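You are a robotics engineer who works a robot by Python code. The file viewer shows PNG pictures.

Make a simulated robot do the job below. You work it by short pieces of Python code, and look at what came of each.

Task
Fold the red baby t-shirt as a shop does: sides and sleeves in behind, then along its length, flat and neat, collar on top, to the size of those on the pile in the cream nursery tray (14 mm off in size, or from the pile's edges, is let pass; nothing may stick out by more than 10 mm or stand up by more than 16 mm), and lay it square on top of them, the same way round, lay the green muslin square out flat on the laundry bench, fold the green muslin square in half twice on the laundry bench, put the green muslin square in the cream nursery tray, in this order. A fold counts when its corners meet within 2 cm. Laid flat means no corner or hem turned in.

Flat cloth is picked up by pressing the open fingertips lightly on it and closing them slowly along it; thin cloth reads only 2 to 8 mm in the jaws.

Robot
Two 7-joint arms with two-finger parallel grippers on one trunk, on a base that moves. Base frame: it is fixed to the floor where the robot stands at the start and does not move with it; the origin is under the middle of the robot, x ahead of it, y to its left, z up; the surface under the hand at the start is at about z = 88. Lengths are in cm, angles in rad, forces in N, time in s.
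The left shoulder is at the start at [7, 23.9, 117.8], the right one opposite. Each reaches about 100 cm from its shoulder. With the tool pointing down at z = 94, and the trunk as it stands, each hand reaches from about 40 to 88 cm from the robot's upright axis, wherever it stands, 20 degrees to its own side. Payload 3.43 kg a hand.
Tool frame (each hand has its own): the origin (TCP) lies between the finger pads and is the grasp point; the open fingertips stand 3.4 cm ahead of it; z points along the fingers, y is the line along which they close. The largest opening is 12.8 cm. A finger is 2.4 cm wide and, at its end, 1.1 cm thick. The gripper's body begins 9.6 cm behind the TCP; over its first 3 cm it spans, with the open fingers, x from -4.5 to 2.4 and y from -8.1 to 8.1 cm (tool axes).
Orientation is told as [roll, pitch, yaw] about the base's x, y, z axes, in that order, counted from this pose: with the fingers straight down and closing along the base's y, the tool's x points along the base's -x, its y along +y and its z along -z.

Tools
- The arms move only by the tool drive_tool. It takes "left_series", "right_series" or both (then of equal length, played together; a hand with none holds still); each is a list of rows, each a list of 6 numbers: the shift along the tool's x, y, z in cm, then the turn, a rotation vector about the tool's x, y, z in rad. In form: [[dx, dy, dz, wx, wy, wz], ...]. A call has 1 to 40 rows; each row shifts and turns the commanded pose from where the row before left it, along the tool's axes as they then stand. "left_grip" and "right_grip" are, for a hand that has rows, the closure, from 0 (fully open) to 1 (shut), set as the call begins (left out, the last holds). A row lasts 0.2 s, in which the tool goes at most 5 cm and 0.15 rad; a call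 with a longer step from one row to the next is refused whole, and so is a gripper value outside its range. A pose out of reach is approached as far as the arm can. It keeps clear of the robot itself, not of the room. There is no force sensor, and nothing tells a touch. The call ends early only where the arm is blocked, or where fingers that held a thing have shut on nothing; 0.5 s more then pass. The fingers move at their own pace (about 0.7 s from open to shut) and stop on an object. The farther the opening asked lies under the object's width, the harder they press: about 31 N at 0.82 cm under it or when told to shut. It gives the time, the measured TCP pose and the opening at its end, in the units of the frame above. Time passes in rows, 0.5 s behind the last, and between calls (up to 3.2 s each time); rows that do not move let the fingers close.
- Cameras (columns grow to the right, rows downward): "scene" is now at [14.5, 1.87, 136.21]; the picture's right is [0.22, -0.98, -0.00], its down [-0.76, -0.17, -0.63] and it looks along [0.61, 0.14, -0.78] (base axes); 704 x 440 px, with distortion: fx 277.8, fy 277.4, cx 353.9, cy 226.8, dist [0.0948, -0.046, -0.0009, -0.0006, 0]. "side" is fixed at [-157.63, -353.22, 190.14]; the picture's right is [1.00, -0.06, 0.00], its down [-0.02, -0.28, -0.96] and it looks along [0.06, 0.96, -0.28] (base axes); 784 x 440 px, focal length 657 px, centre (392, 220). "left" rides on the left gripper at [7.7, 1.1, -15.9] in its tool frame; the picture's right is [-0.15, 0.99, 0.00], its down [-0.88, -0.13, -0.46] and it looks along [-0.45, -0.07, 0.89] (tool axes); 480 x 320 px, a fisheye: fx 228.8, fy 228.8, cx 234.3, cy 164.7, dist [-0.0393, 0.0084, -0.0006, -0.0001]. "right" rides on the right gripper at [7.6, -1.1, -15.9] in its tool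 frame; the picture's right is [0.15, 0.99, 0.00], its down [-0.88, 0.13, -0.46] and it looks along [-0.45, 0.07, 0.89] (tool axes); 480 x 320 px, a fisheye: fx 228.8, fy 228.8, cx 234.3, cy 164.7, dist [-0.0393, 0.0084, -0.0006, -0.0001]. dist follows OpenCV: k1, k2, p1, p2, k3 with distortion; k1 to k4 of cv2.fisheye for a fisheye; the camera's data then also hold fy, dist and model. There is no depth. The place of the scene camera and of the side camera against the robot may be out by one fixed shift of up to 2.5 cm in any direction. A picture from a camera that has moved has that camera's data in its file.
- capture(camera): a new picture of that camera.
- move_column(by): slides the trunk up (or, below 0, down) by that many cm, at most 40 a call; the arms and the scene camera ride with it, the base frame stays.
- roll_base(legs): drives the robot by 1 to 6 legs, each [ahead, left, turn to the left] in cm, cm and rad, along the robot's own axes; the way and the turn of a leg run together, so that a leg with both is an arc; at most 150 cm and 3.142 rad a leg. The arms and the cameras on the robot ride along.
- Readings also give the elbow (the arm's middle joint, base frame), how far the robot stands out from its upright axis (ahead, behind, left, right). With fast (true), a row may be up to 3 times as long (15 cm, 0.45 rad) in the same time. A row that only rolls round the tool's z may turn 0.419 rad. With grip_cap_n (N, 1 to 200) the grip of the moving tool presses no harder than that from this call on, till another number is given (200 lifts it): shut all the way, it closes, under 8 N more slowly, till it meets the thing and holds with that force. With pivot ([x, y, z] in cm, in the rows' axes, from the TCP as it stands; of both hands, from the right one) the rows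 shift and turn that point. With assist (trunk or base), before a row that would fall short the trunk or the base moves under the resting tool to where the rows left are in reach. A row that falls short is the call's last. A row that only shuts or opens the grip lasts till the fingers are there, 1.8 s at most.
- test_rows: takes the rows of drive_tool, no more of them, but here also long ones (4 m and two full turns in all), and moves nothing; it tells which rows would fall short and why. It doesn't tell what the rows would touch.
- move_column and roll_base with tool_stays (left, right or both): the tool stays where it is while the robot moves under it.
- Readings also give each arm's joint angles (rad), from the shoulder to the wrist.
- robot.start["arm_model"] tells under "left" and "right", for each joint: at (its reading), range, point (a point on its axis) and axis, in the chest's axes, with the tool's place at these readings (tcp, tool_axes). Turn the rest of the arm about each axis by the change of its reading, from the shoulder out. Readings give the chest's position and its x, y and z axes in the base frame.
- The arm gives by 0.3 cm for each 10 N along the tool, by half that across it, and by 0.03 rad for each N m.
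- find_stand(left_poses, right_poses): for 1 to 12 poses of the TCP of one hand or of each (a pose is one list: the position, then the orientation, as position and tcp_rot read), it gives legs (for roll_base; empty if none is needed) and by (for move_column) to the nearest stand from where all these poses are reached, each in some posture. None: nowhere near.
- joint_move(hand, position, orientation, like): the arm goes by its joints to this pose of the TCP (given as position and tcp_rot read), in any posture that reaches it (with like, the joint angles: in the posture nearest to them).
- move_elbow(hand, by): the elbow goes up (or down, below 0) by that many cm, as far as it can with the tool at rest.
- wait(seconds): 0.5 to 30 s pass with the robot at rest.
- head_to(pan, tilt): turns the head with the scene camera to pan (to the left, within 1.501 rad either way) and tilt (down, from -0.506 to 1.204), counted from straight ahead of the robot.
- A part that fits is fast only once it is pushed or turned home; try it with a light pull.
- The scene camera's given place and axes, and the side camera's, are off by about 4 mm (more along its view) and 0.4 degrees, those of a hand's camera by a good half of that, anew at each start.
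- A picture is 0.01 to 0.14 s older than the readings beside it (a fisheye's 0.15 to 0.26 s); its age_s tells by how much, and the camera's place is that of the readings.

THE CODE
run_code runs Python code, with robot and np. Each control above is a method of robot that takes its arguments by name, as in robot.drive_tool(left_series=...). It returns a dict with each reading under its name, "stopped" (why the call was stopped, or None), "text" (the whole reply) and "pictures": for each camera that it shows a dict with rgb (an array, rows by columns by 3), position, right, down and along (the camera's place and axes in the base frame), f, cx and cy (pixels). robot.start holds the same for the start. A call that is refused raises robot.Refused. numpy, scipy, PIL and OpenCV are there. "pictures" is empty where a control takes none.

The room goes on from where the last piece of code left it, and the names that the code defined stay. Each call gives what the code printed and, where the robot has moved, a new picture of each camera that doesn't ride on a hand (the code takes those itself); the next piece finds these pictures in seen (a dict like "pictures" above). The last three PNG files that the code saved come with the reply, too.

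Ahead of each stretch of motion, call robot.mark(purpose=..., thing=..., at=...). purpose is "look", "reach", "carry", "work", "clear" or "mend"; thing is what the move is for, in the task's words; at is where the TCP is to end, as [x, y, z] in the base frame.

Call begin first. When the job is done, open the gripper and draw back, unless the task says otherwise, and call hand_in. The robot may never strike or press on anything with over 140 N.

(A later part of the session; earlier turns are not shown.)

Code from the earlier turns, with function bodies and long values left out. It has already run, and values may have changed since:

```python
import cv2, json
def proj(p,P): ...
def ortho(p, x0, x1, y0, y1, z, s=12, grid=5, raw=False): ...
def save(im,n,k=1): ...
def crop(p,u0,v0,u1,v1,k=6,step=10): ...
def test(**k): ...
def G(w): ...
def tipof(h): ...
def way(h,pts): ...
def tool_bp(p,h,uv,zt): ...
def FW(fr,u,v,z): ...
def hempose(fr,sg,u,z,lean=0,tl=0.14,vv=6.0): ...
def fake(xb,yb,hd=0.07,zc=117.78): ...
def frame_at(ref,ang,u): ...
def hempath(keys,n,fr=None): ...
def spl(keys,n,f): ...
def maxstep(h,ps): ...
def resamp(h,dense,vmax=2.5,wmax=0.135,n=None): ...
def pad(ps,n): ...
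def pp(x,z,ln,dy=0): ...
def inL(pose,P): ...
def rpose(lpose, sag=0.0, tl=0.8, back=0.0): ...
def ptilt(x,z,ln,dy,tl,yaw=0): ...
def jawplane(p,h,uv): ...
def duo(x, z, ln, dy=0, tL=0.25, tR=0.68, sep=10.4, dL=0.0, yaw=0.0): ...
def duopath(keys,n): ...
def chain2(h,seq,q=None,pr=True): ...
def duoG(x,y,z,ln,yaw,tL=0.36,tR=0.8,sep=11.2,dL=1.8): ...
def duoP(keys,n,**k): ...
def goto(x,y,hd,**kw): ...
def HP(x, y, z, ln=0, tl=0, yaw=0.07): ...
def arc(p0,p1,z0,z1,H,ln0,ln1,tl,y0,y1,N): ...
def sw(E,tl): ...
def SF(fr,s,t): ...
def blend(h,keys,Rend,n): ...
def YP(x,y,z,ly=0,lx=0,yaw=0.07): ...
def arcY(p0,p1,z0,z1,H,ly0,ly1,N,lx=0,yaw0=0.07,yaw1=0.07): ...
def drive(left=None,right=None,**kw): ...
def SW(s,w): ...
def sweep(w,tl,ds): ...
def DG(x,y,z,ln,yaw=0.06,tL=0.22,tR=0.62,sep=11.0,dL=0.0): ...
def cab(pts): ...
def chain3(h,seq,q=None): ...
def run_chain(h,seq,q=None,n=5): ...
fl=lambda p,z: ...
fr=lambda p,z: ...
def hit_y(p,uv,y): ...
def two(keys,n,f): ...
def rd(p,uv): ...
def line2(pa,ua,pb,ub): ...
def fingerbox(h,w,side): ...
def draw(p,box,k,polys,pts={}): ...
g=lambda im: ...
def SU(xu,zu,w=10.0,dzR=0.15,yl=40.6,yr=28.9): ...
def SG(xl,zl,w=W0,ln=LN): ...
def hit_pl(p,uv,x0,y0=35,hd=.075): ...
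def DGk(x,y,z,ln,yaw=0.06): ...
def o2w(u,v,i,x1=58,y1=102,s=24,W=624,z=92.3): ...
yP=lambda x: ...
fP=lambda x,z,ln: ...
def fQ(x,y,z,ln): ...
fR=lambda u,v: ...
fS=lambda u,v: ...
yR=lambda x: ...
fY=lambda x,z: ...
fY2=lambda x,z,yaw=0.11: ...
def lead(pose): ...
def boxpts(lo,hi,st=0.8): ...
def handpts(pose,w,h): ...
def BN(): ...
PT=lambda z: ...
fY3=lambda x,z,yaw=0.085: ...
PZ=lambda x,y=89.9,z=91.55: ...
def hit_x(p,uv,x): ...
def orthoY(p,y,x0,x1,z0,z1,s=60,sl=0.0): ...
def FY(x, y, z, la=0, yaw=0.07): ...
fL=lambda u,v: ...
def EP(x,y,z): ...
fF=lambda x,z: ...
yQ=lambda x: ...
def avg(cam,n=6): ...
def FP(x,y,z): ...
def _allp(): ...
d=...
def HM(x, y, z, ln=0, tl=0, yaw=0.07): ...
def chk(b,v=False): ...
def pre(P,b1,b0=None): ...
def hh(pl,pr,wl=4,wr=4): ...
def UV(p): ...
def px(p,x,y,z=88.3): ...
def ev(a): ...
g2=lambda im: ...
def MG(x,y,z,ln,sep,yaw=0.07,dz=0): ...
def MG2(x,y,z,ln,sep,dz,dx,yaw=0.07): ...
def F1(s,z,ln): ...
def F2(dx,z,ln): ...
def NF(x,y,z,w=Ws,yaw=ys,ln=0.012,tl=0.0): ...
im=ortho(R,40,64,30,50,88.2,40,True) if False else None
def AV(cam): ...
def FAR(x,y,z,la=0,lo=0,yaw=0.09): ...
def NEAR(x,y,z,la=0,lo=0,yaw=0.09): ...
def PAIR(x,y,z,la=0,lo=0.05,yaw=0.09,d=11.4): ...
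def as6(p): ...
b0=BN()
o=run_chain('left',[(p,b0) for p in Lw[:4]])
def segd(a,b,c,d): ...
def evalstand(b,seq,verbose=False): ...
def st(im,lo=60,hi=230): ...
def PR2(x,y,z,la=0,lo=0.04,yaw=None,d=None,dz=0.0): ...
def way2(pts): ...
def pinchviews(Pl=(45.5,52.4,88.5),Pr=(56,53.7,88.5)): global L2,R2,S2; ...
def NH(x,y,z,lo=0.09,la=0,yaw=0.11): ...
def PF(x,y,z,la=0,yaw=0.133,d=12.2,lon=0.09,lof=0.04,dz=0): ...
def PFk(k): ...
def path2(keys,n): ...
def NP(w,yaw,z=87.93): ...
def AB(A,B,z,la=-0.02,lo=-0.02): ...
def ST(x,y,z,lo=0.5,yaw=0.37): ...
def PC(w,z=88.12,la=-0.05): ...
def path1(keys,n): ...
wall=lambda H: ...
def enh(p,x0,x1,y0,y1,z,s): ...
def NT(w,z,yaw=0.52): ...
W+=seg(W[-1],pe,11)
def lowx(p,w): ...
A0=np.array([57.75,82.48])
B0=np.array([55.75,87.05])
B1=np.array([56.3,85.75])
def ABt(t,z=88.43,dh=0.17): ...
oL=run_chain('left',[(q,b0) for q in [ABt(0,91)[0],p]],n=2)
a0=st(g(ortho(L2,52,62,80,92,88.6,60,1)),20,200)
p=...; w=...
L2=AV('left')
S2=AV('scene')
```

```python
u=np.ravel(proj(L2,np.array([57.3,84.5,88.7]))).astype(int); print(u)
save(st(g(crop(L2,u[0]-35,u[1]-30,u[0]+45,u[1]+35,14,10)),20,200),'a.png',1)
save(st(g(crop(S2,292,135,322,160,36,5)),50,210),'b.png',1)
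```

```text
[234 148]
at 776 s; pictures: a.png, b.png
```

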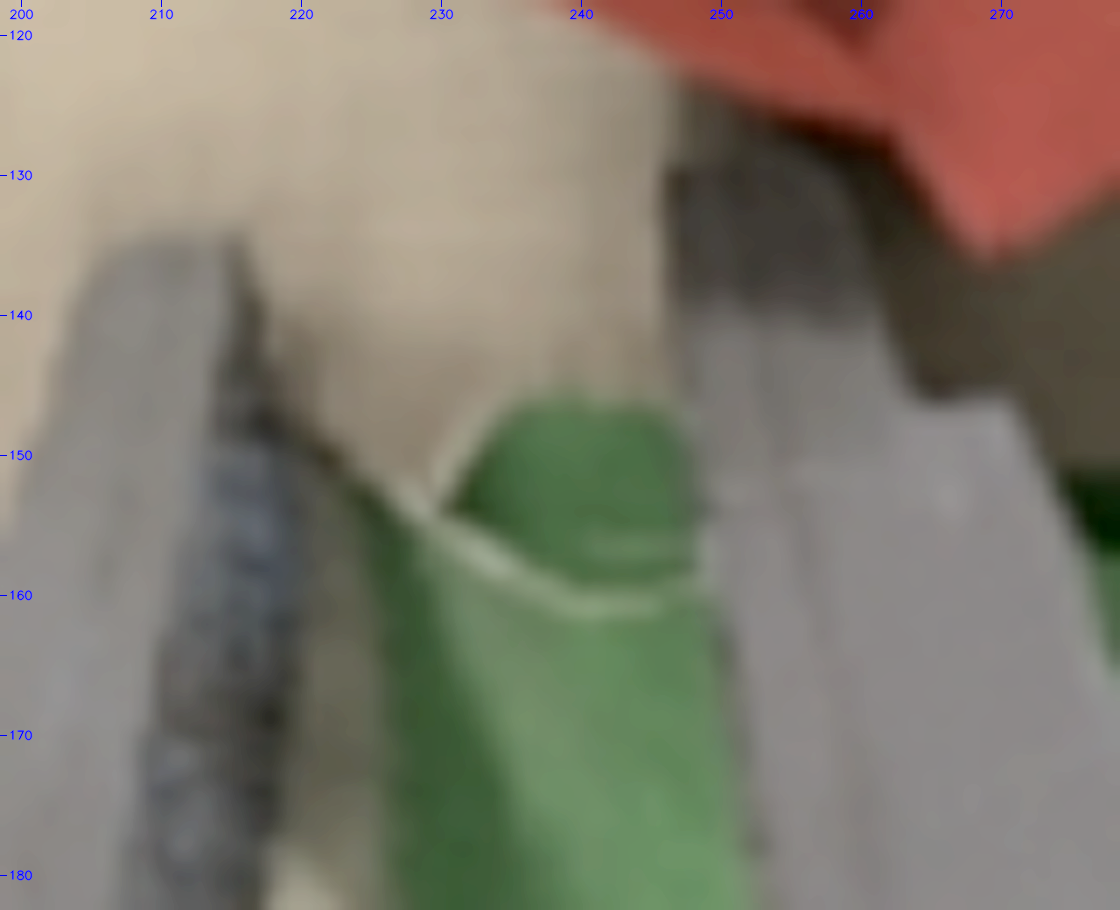

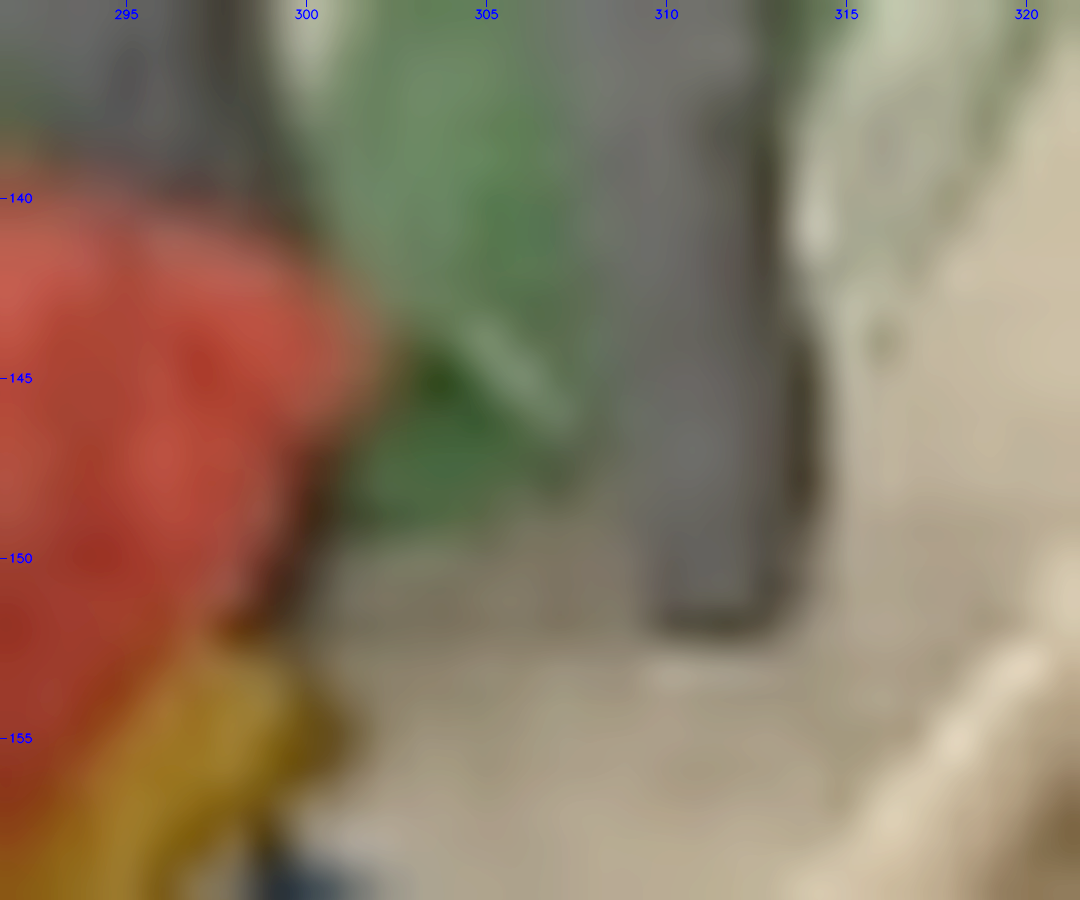

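```python
p,w=ABt(1.0,89.3)
drive(left=way('left',[(p,2)]),quiet=True)
pe,w=AB((59.3,81.0),(57.3,88.0),92.3,la=0,lo=0)
drive(left=way('left',[(pe,5)]),lw=w)
L2=AV('left'); S2=AV('scene')
save(st(g(ortho(L2,52,64,80,90,88.6,80,1)),20,200),'a.png',1)
save(st(g(ortho(L2,50,74,78,103,88.6,44,1)),30,210),'b.png',1)
```

```text
t 778.0 stop=None
 left tip [58.24 84.54 92.38] err [-0.06  0.04  0.08] rerr 0.001 w 6.17 q [ 1.73  0.6  -1.84  1.21 -1.39  1.45 -2.56] elb [24.8, 91.4, 123.0]
 right tip [60.43 29.92 94.44] err [ 0.    0.13 -0.06] rerr 0.007 w 8.61 q [ 1.99  0.67 -2.1   1.76  1.86 -1.27 -0.43] elb [46.6, 0.1, 130.9]
at 778 s; pictures: scene, side, a.png, b.png
```

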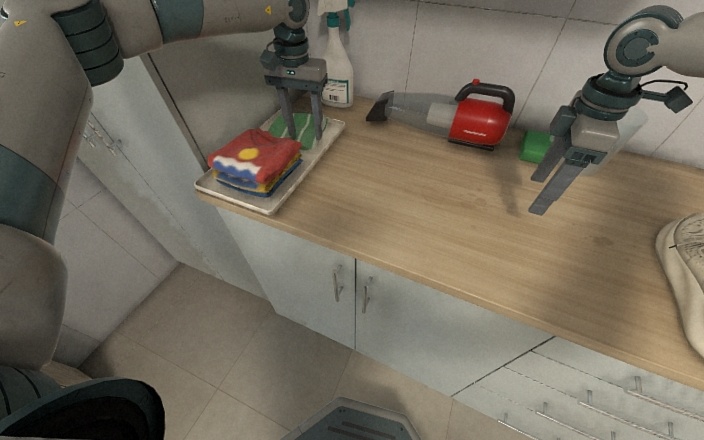

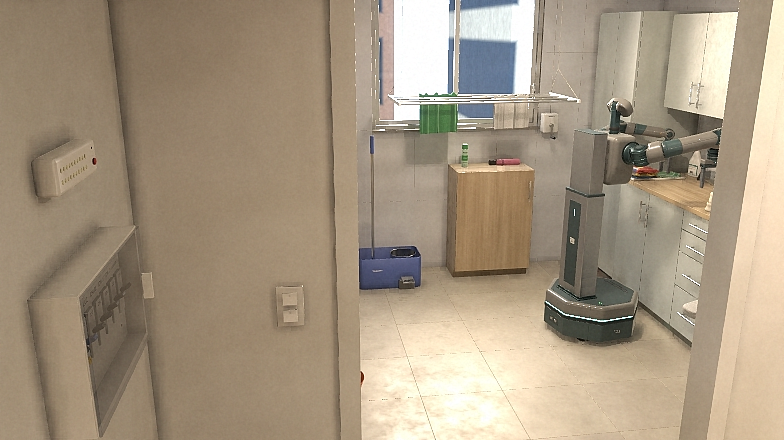

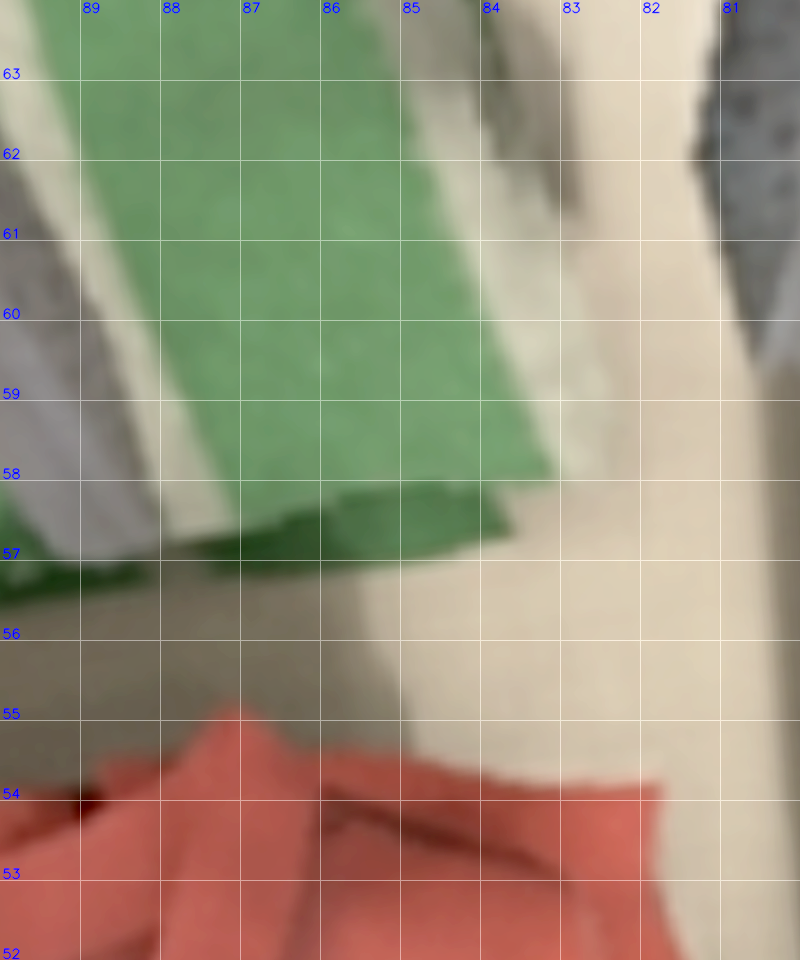

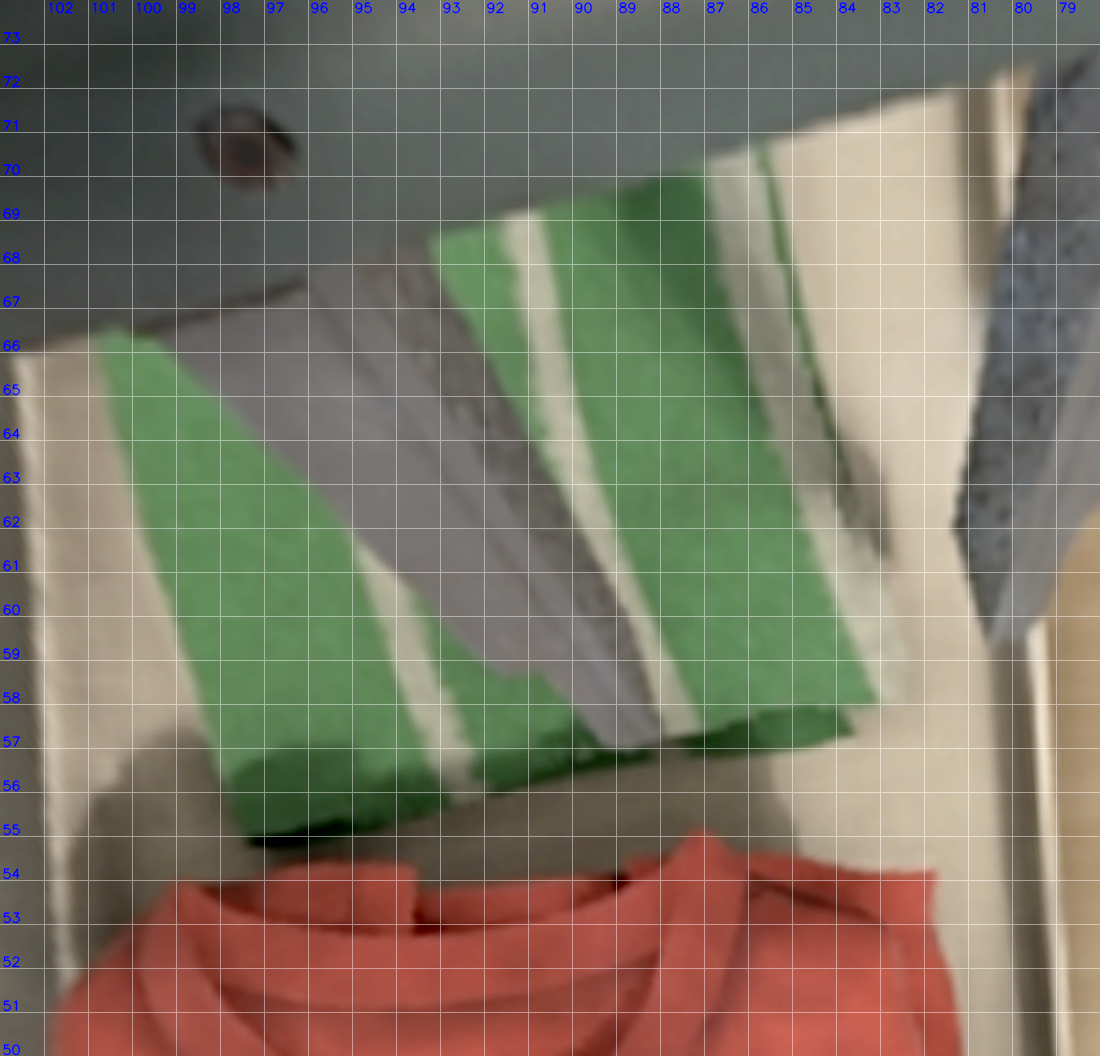

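```python
print(A0,B0,B1)
pL=AV('left')
save(st(g(ortho(pL,52,64,80,90,88.6,80,1)),20,200),'a.png',1)
save(pL['rgb'],'b.png',2)
print(tipof('left'))
```

```text
[57.75 82.48] [55.75 87.05] [56.3  85.75]
[58.3 84.5 92.3]
at 778 s; pictures: a.png, b.png
```

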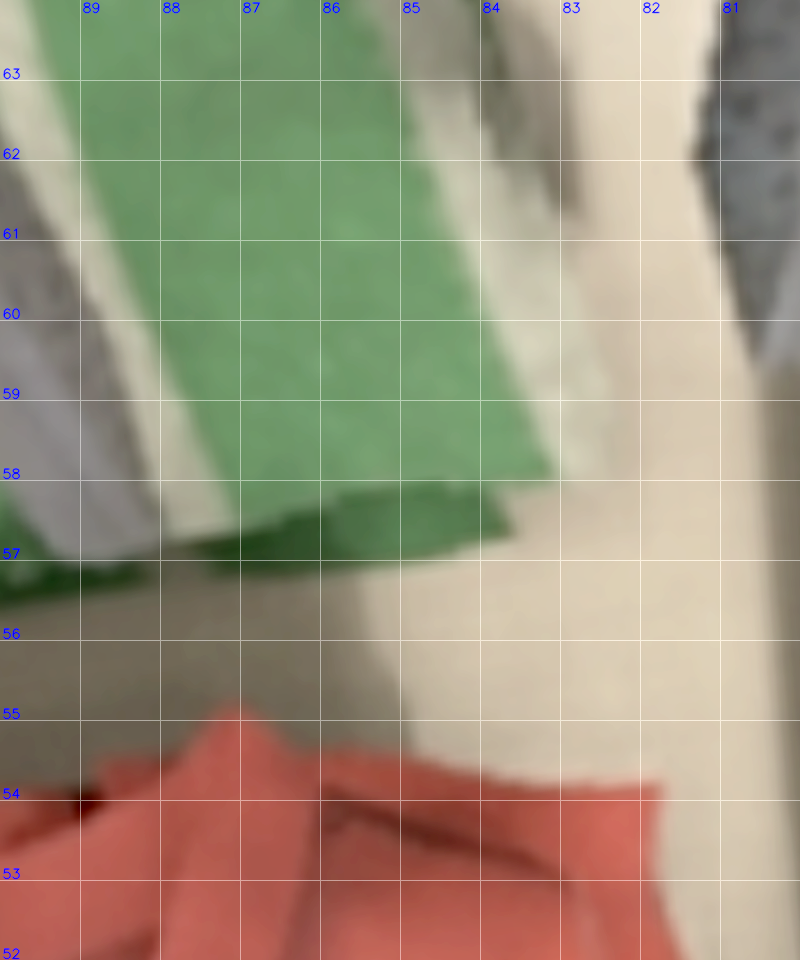

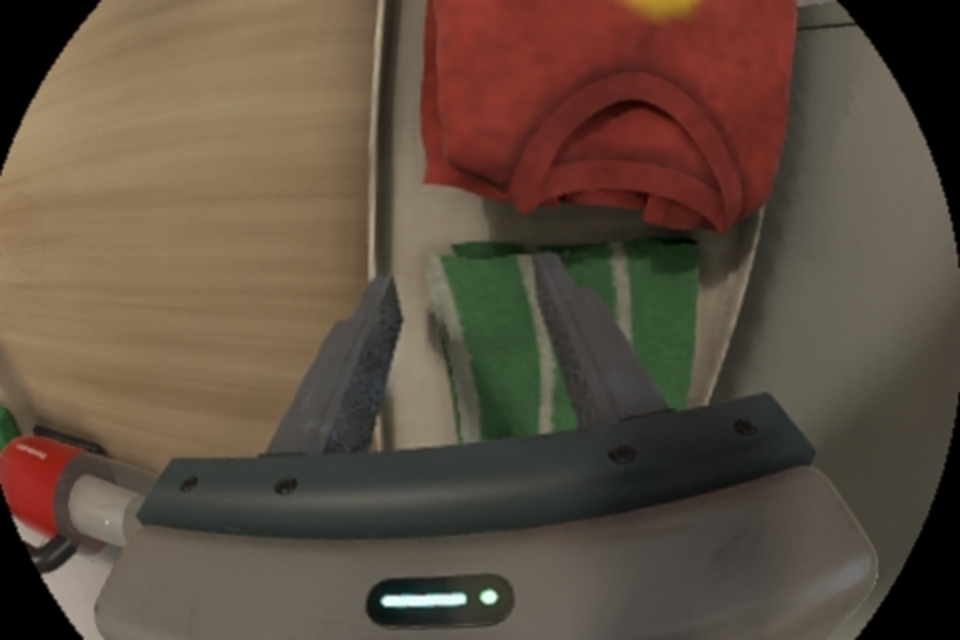

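```python
A0=np.array([58.2,82.0]);B0=np.array([56.15,86.45]);B1=np.array([56.75,85.2])
robot.mark(purpose='work',thing='green muslin square: true the open corners',at=[57.2,84.2,91.8])
p0,w0=AB(A0+[.5,0],B0+[.5,0],90.6,la=-.03,lo=-.08)
p1,w1=ABt(0,89.2);p2,w2=ABt(0)
print(w0,w1,w2)
drive(left=way('left',[(p0,3),(p1,2)]),lw=w1)
pL=AV('left')
save(st(g(ortho(pL,52,64,80,90,88.6,80,1)),20,200),'a.png',1)
save(pL['rgb'],'b.png',2)
```

```text
3.7994897693535434 3.7994897693535434 3.7994897693535434
t 779.4 stop=None
 left tip [57.14 84.34 89.26] err [-0.03  0.09  0.06] rerr 0.006 w 3.76 q [ 1.68  0.6  -1.83  1.16 -1.34  1.46 -2.46] elb [25.1, 91.4, 121.0]
 right tip [60.44 29.93 94.44] err [ 0.01  0.14 -0.06] rerr 0.007 w 8.61 q [ 1.99  0.67 -2.1   1.77  1.86 -1.27 -0.43] elb [46.6, 0.1, 130.9]
at 779 s; pictures: scene, side, a.png, b.png
```

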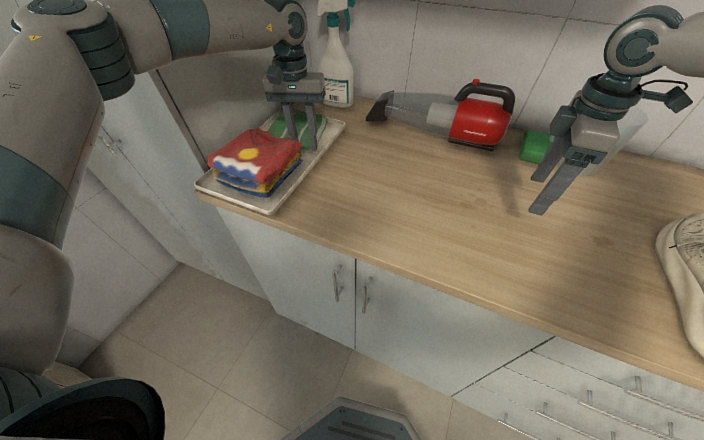

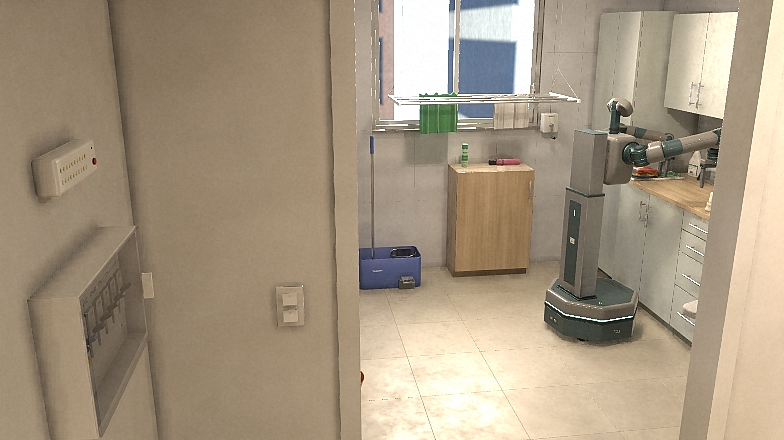

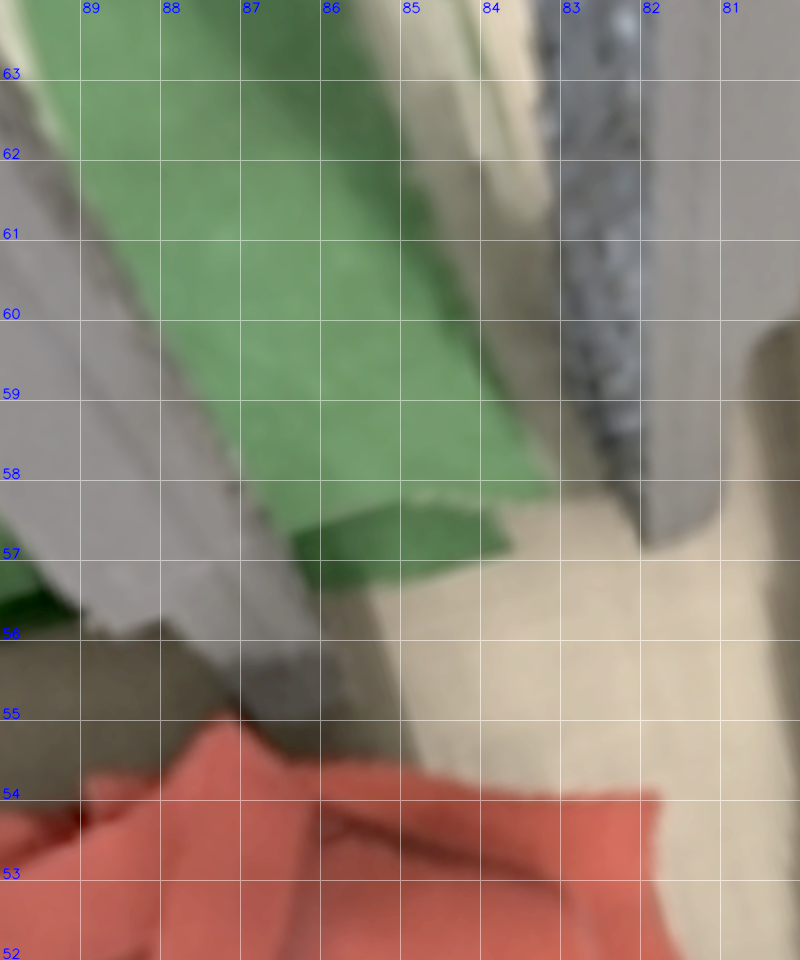

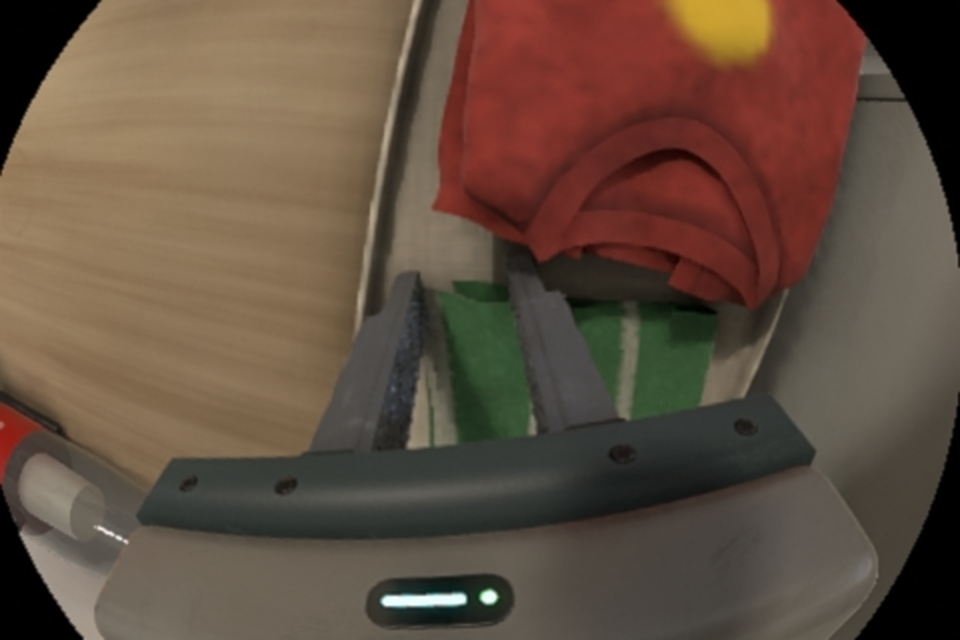

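```python
drive(left=way('left',[(p2,2)]),lw=w2,quiet=True)
for t in (.33,.66,1):
    p,w=ABt(t); drive(left=way('left',[(p,1)]),lw=w,quiet=(t<1))
pL=AV('left')
save(st(g(ortho(pL,52,64,80,90,88.6,80,1)),20,200),'b.png',1)
p,w=ABt(1,89.4)
drive(left=way('left',[(p,2)]),quiet=True)
robot.mark(purpose='clear',thing='green muslin square',at=[58.3,84.5,95.7])
ph,wh=AB((59.3,81),(57.3,88),92.3,la=0,lo=0)
drive(left=way('left',[(ph,3)]),lw=wh)
pL=AV('left')
save(st(g(ortho(pL,52,64,80,90,88.6,80,1)),20,200),'a.png',1)
save(pL['rgb'],'c.png',2)
```

```text
t 782.8 stop=None
 left tip [57.46 83.68 88.76] err [-0.01  0.06  0.33] rerr 0.007 w 2.35 q [ 1.66  0.59 -1.82  1.15 -1.34  1.45 -2.46] elb [25.4, 91.2, 120.6]
 right tip [60.43 29.91 94.45] err [ 0.    0.11 -0.05] rerr 0.006 w 8.61 q [ 1.99  0.67 -2.1   1.76  1.86 -1.27 -0.43] elb [46.6, 0.1, 130.9]
t 785.0 stop=None
 left tip [58.25 84.62 92.41] err [-0.06  0.11  0.11] rerr 0.005 w 6.22 q [ 1.72  0.6  -1.82  1.21 -1.4   1.46 -2.55] elb [24.7, 91.5, 122.8]
 right tip [60.44 29.92 94.44] err [ 0.01  0.13 -0.06] rerr 0.008 w 8.61 q [ 1.99  0.67 -2.1   1.76  1.86 -1.27 -0.43] elb [46.6, 0.1, 130.9]
at 785 s; pictures: scene, side, b.png, a.png, c.png
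```

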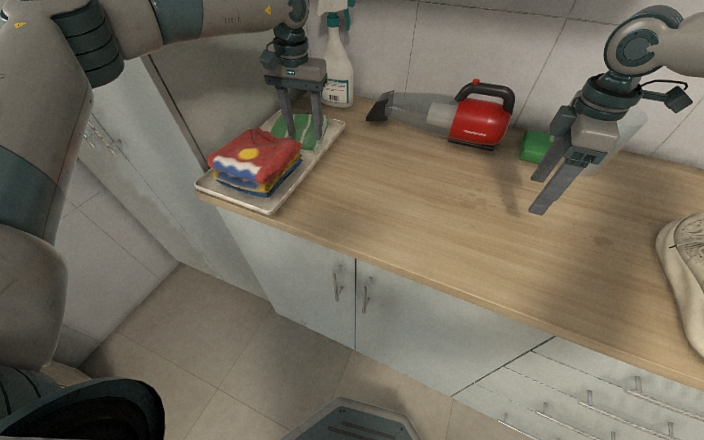

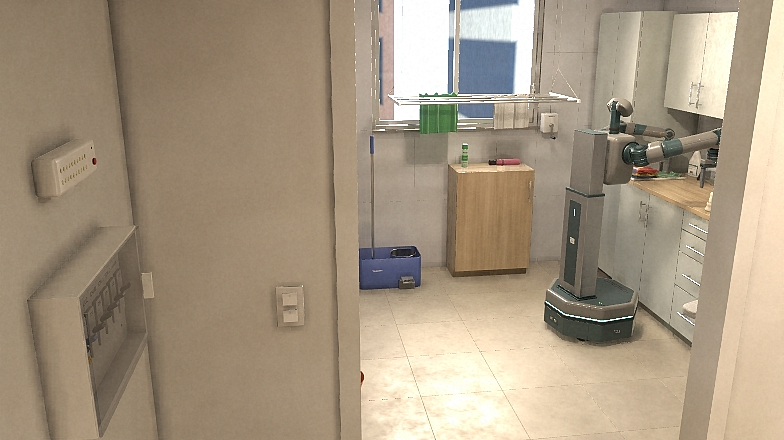

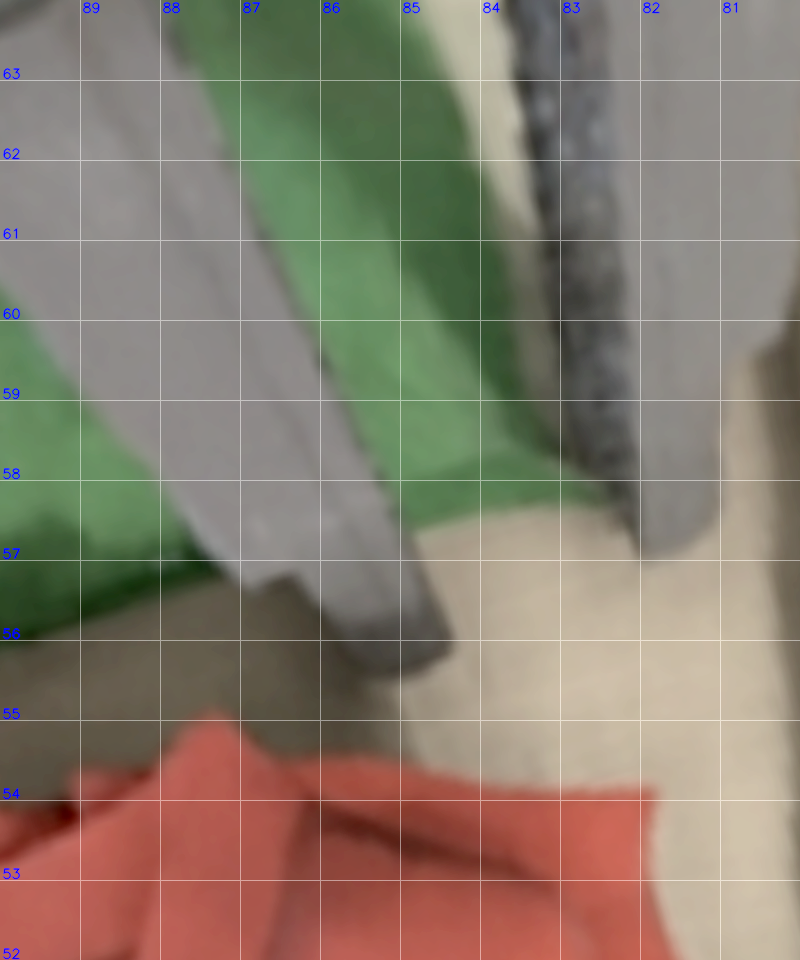

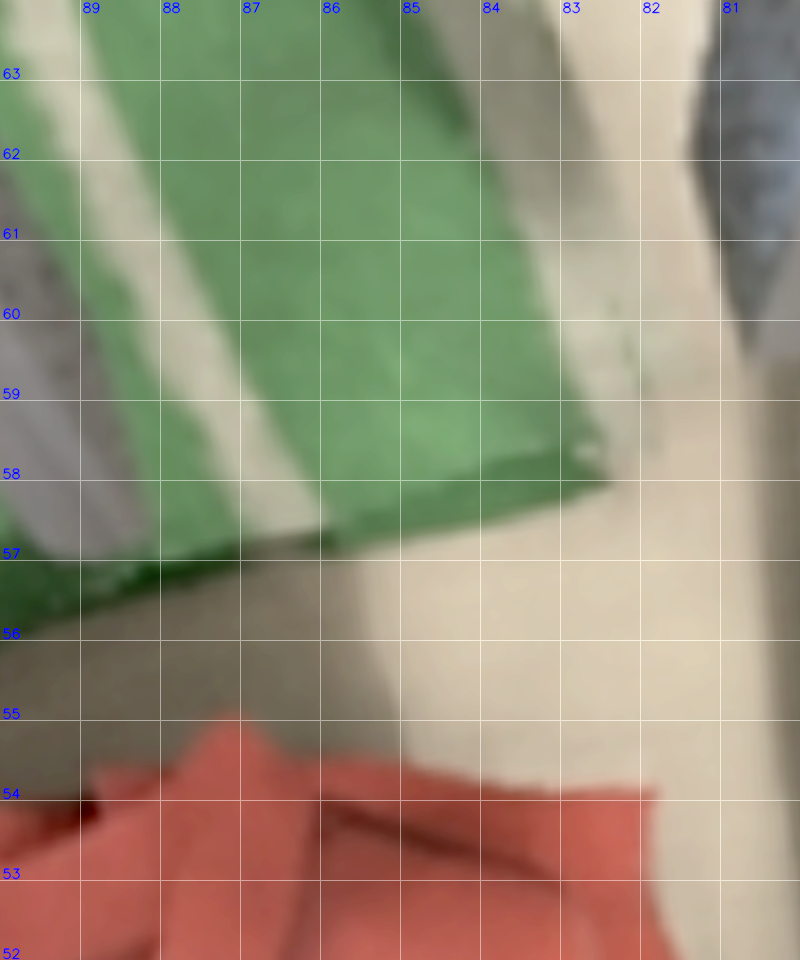

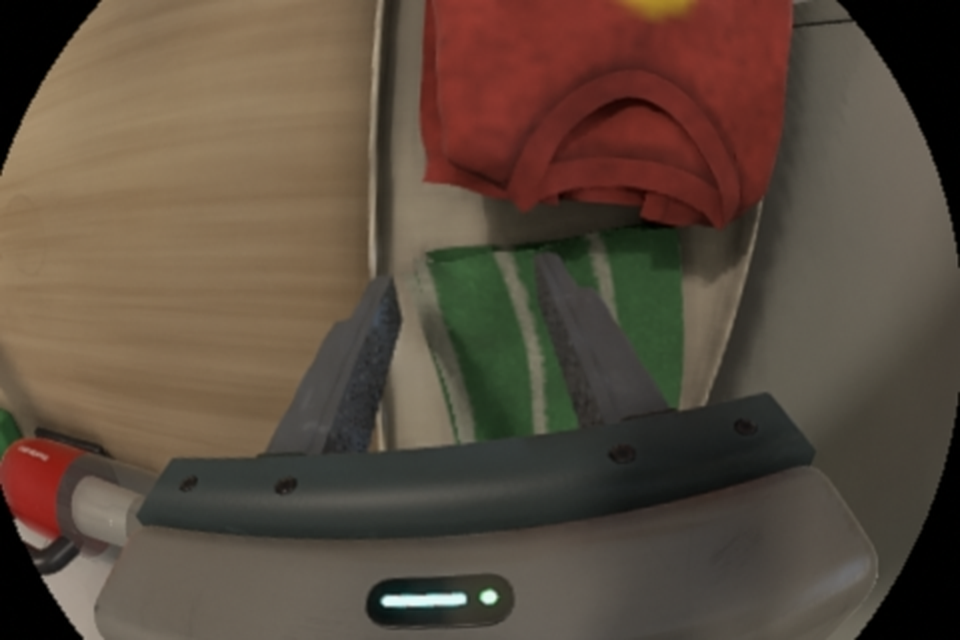

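```python
pL=AV('left')
save(st(g(ortho(pL,56,64,79.5,86,88.6,120,1)),90,200),'a.png',1)
save(st(g(ortho(pL,46,74,76,104,88.6,32,2)),10,200),'b.png',1)
o=ortho(pL,56,64,79.5,86,88.6,120,0)
o=np.asarray(o).astype(float)
d=o[...,1]-o[...,0]
import cv2
im=np.clip((d+20)/50*255,0,255).astype(np.uint8)
save(np.dstack([im]*3),'c.png',1)
print(pL['position'])
```

```text
Traceback (most recent call last):
  File "code329", line 4, in <module>
    o=ortho(pL,56,64,79.5,86,88.6,120,0)
  File "code2", line 47, in ortho
    for x in np.arange(np.ceil(x0/grid)*grid,x1,grid):
                               ~~^~~~~
ZeroDivisionError: division by zero
at 785 s; pictures: a.png, b.png
```

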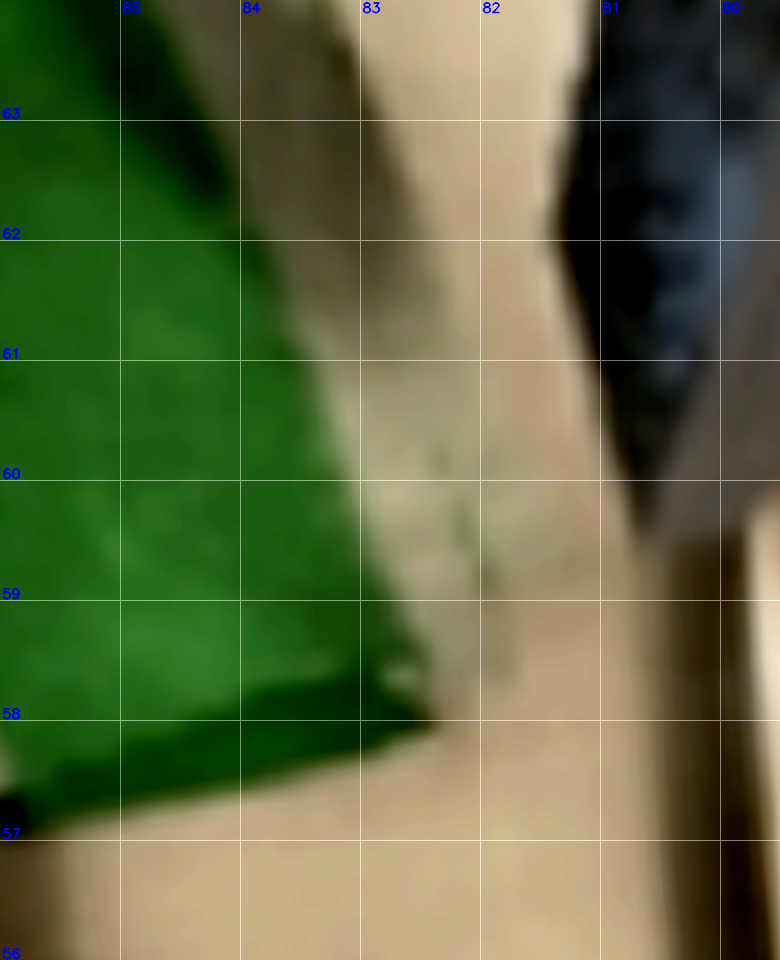

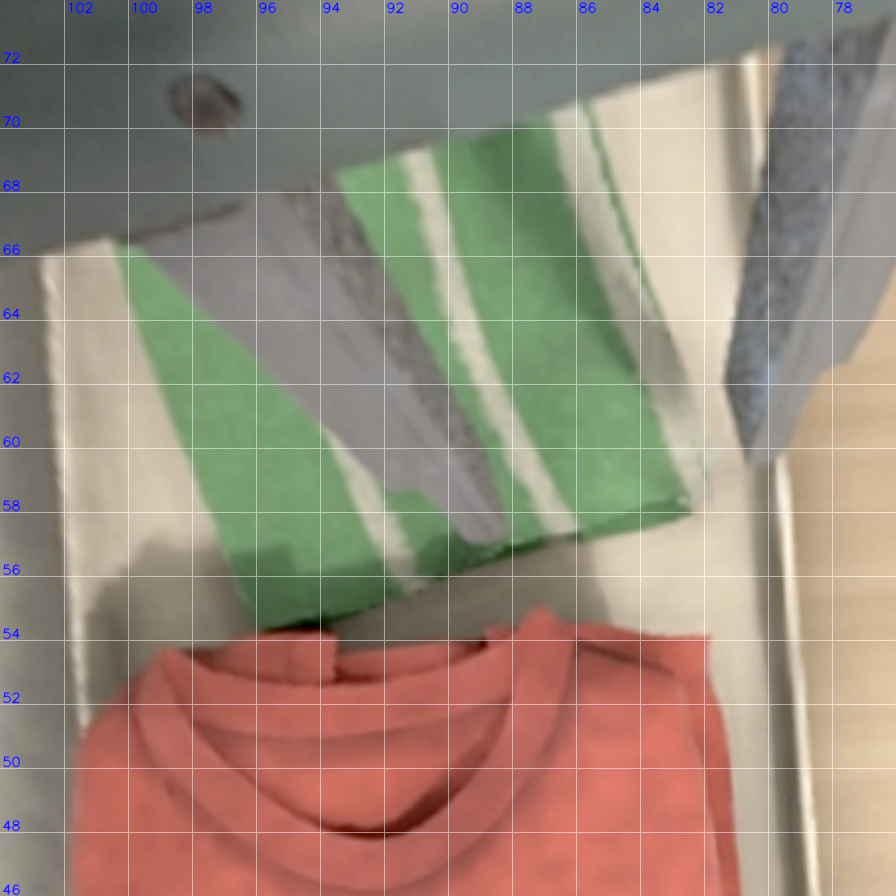

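```python
ps=[AV('left') for i in range(3)]
pL=dict(ps[0]); pL['rgb']=np.mean([np.asarray(p['rgb'],float) for p in ps],0)
o=np.asarray(ortho(ps[0],56,64,79.5,86,88.6,120,100)).astype(float)
for p in ps[1:]: o+=np.asarray(ortho(p,56,64,79.5,86,88.6,120,100)).astype(float)
o/=3
d=(o[...,1]-o[...,0])/(o.sum(-1)/3+1)
im=np.clip((d+0.12)/0.17*255,0,255).astype(np.uint8)
im=np.dstack([im]*3).copy()
for k in range(0,8): cv2.line(im,(0,k*120),(780,k*120),(255,255,0),1) if 'cv2' in globals() else None
import cv2
for k in range(0,8):
    cv2.line(im,(0,k*120),(780,k*120),(255,255,0),1); cv2.putText(im,str(64-k),(2,k*120+12),0,.4,(255,0,0))
for k in range(0,7):
    cv2.line(im,(k*120,0),(k*120,960),(255,255,0),1); cv2.putText(im,str(86-k),(k*120+2,25),0,.4,(255,0,0))
save(im,'c.png',1)
```

```text
at 785 s; pictures: c.png
```

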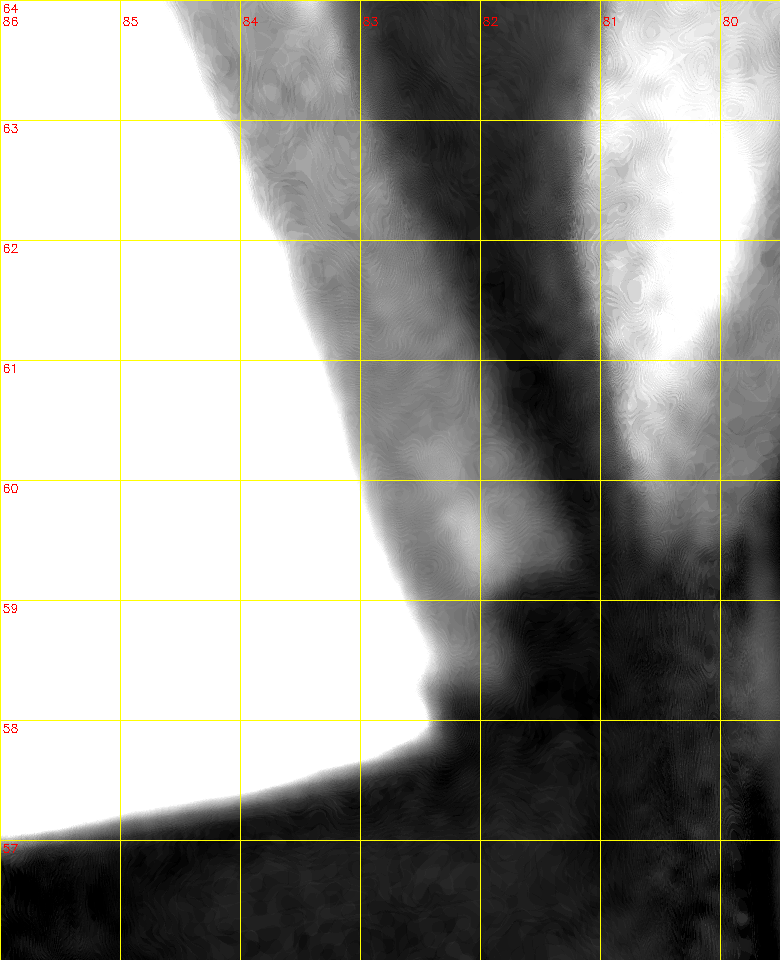

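```python
pa=NEAR(59.5,76.5,96.5,0,0,0.28); pb=NEAR(57,66,102,0,0,0.2)
print(test(left=way('left',[(pa,3),(pb,4)])))
robot.mark(purpose='clear',thing='green muslin square',at=[57,66,105.4])
drive(left=way('left',[(pa,3)]),quiet=True)
p1=AV('left')
drive(left=way('left',[(pb,4)]),lw=12.8)
p2=AV('left')
save(p1['rgb'],'a.png',2)
save(st(g(ortho(p1,52,66,79,91,88.7,70,1)),20,200),'b.png',1)
save(p2['rgb'],'c.png',2)
```

```text
every row is in reach
{'stopped': None, 'text': 'every row is in reach', 'every row is in reach': '', 'pictures': {}}
t 787.4 stop=None
 left tip [ 56.99  66.07 101.95] err [ 0.    0.05 -0.05] rerr 0.006 w 12.79 q [ 1.88  0.42 -1.78  1.42 -1.29  1.54 -2.24] elb [28.6, 85.0, 129.5]
 right tip [60.46 29.88 94.42] err [ 0.03  0.09 -0.08] rerr 0.008 w 8.61 q [ 1.99  0.67 -2.1   1.76  1.86 -1.27 -0.43] elb [46.6, 0.1, 130.9]
at 787 s; pictures: scene, side, a.png, b.png, c.png
```

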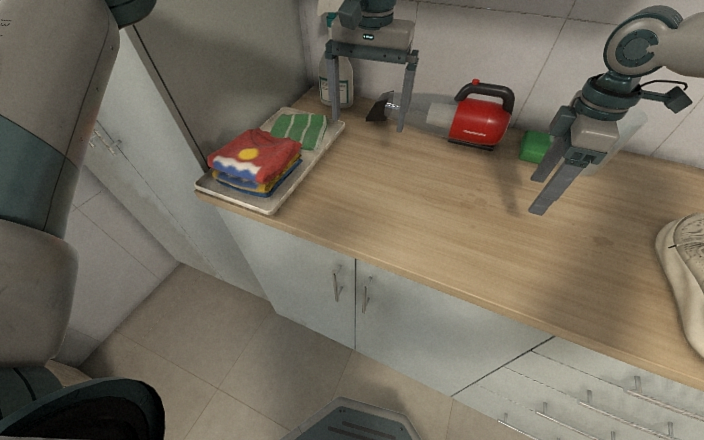

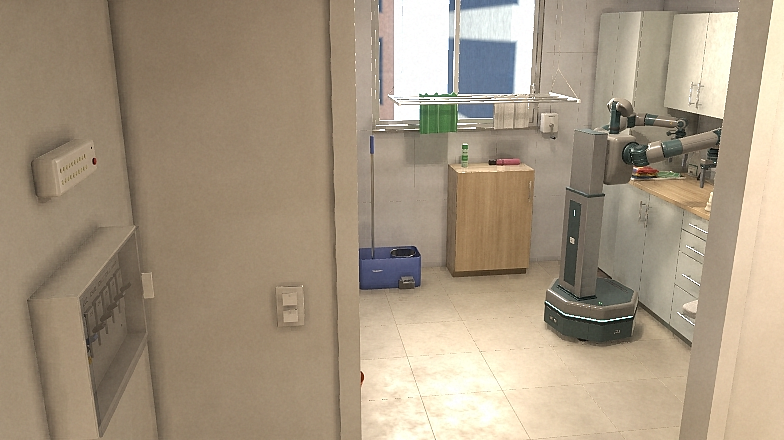

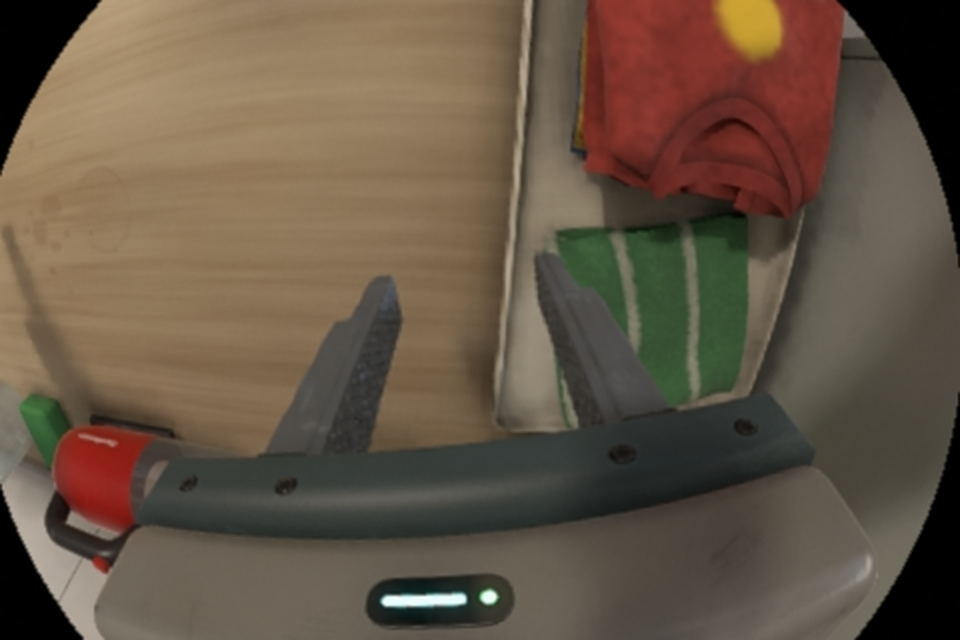

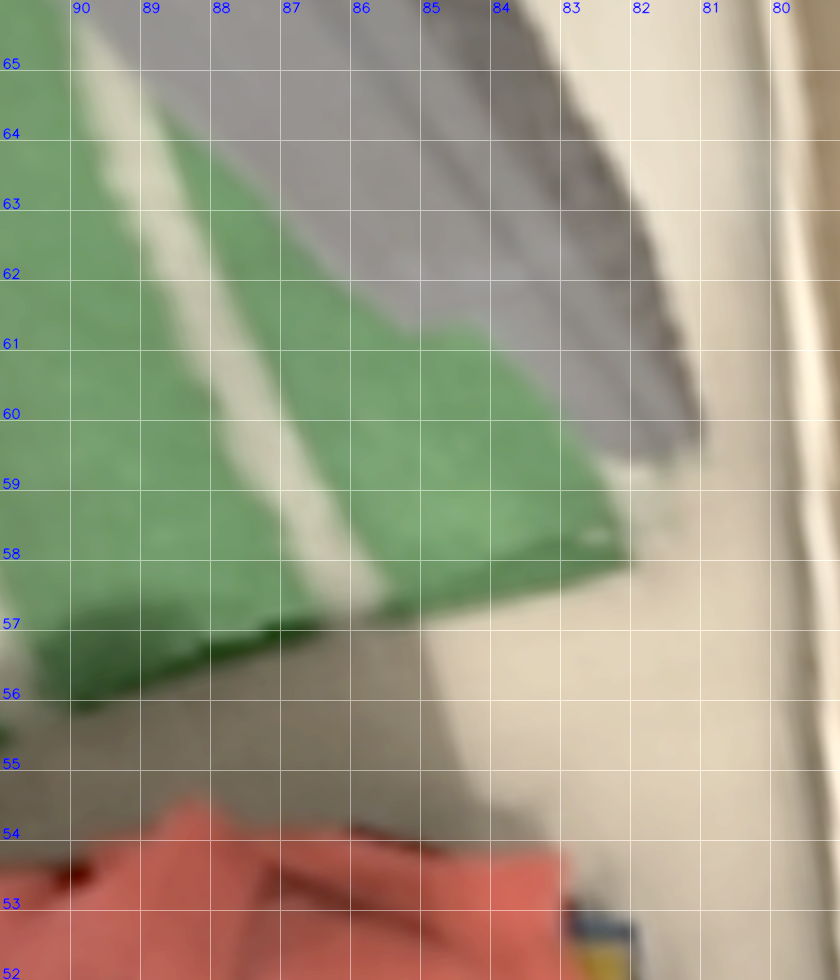

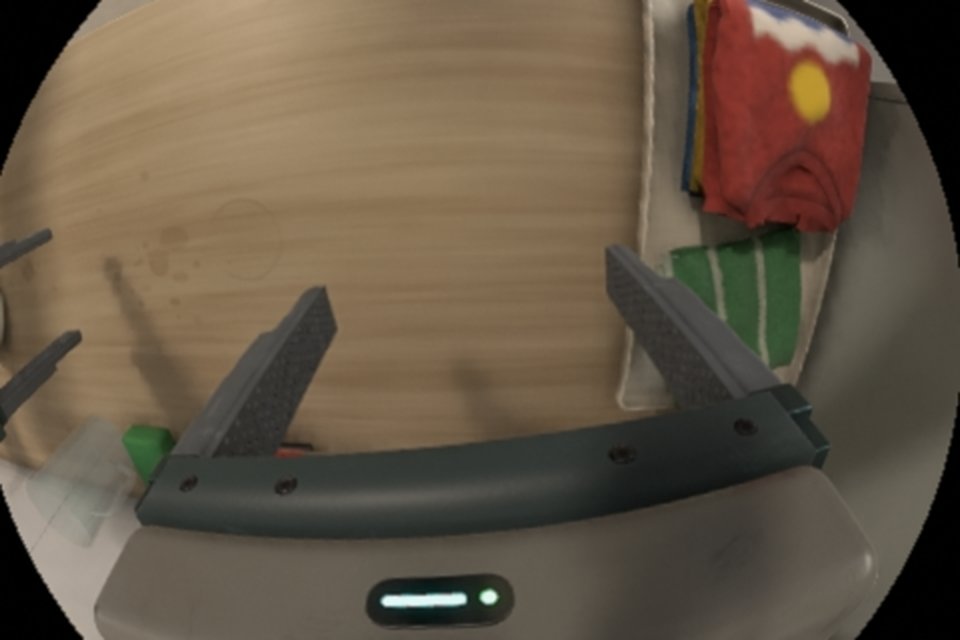

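```python
robot.wait(seconds=2)
p2=AV('left'); ps=AV('scene')
save(crop(p2,300,0,450,220,5,1000),'a.png',1)
save(crop(ps,185,95,355,225,6,1000),'b.png',1)
save(st(g(ortho(p2,52,76,77,104,88.7,34,2)),10,200),'c.png',1)
```

```text
at 789 s; pictures: scene, side, a.png, b.png, c.png
```

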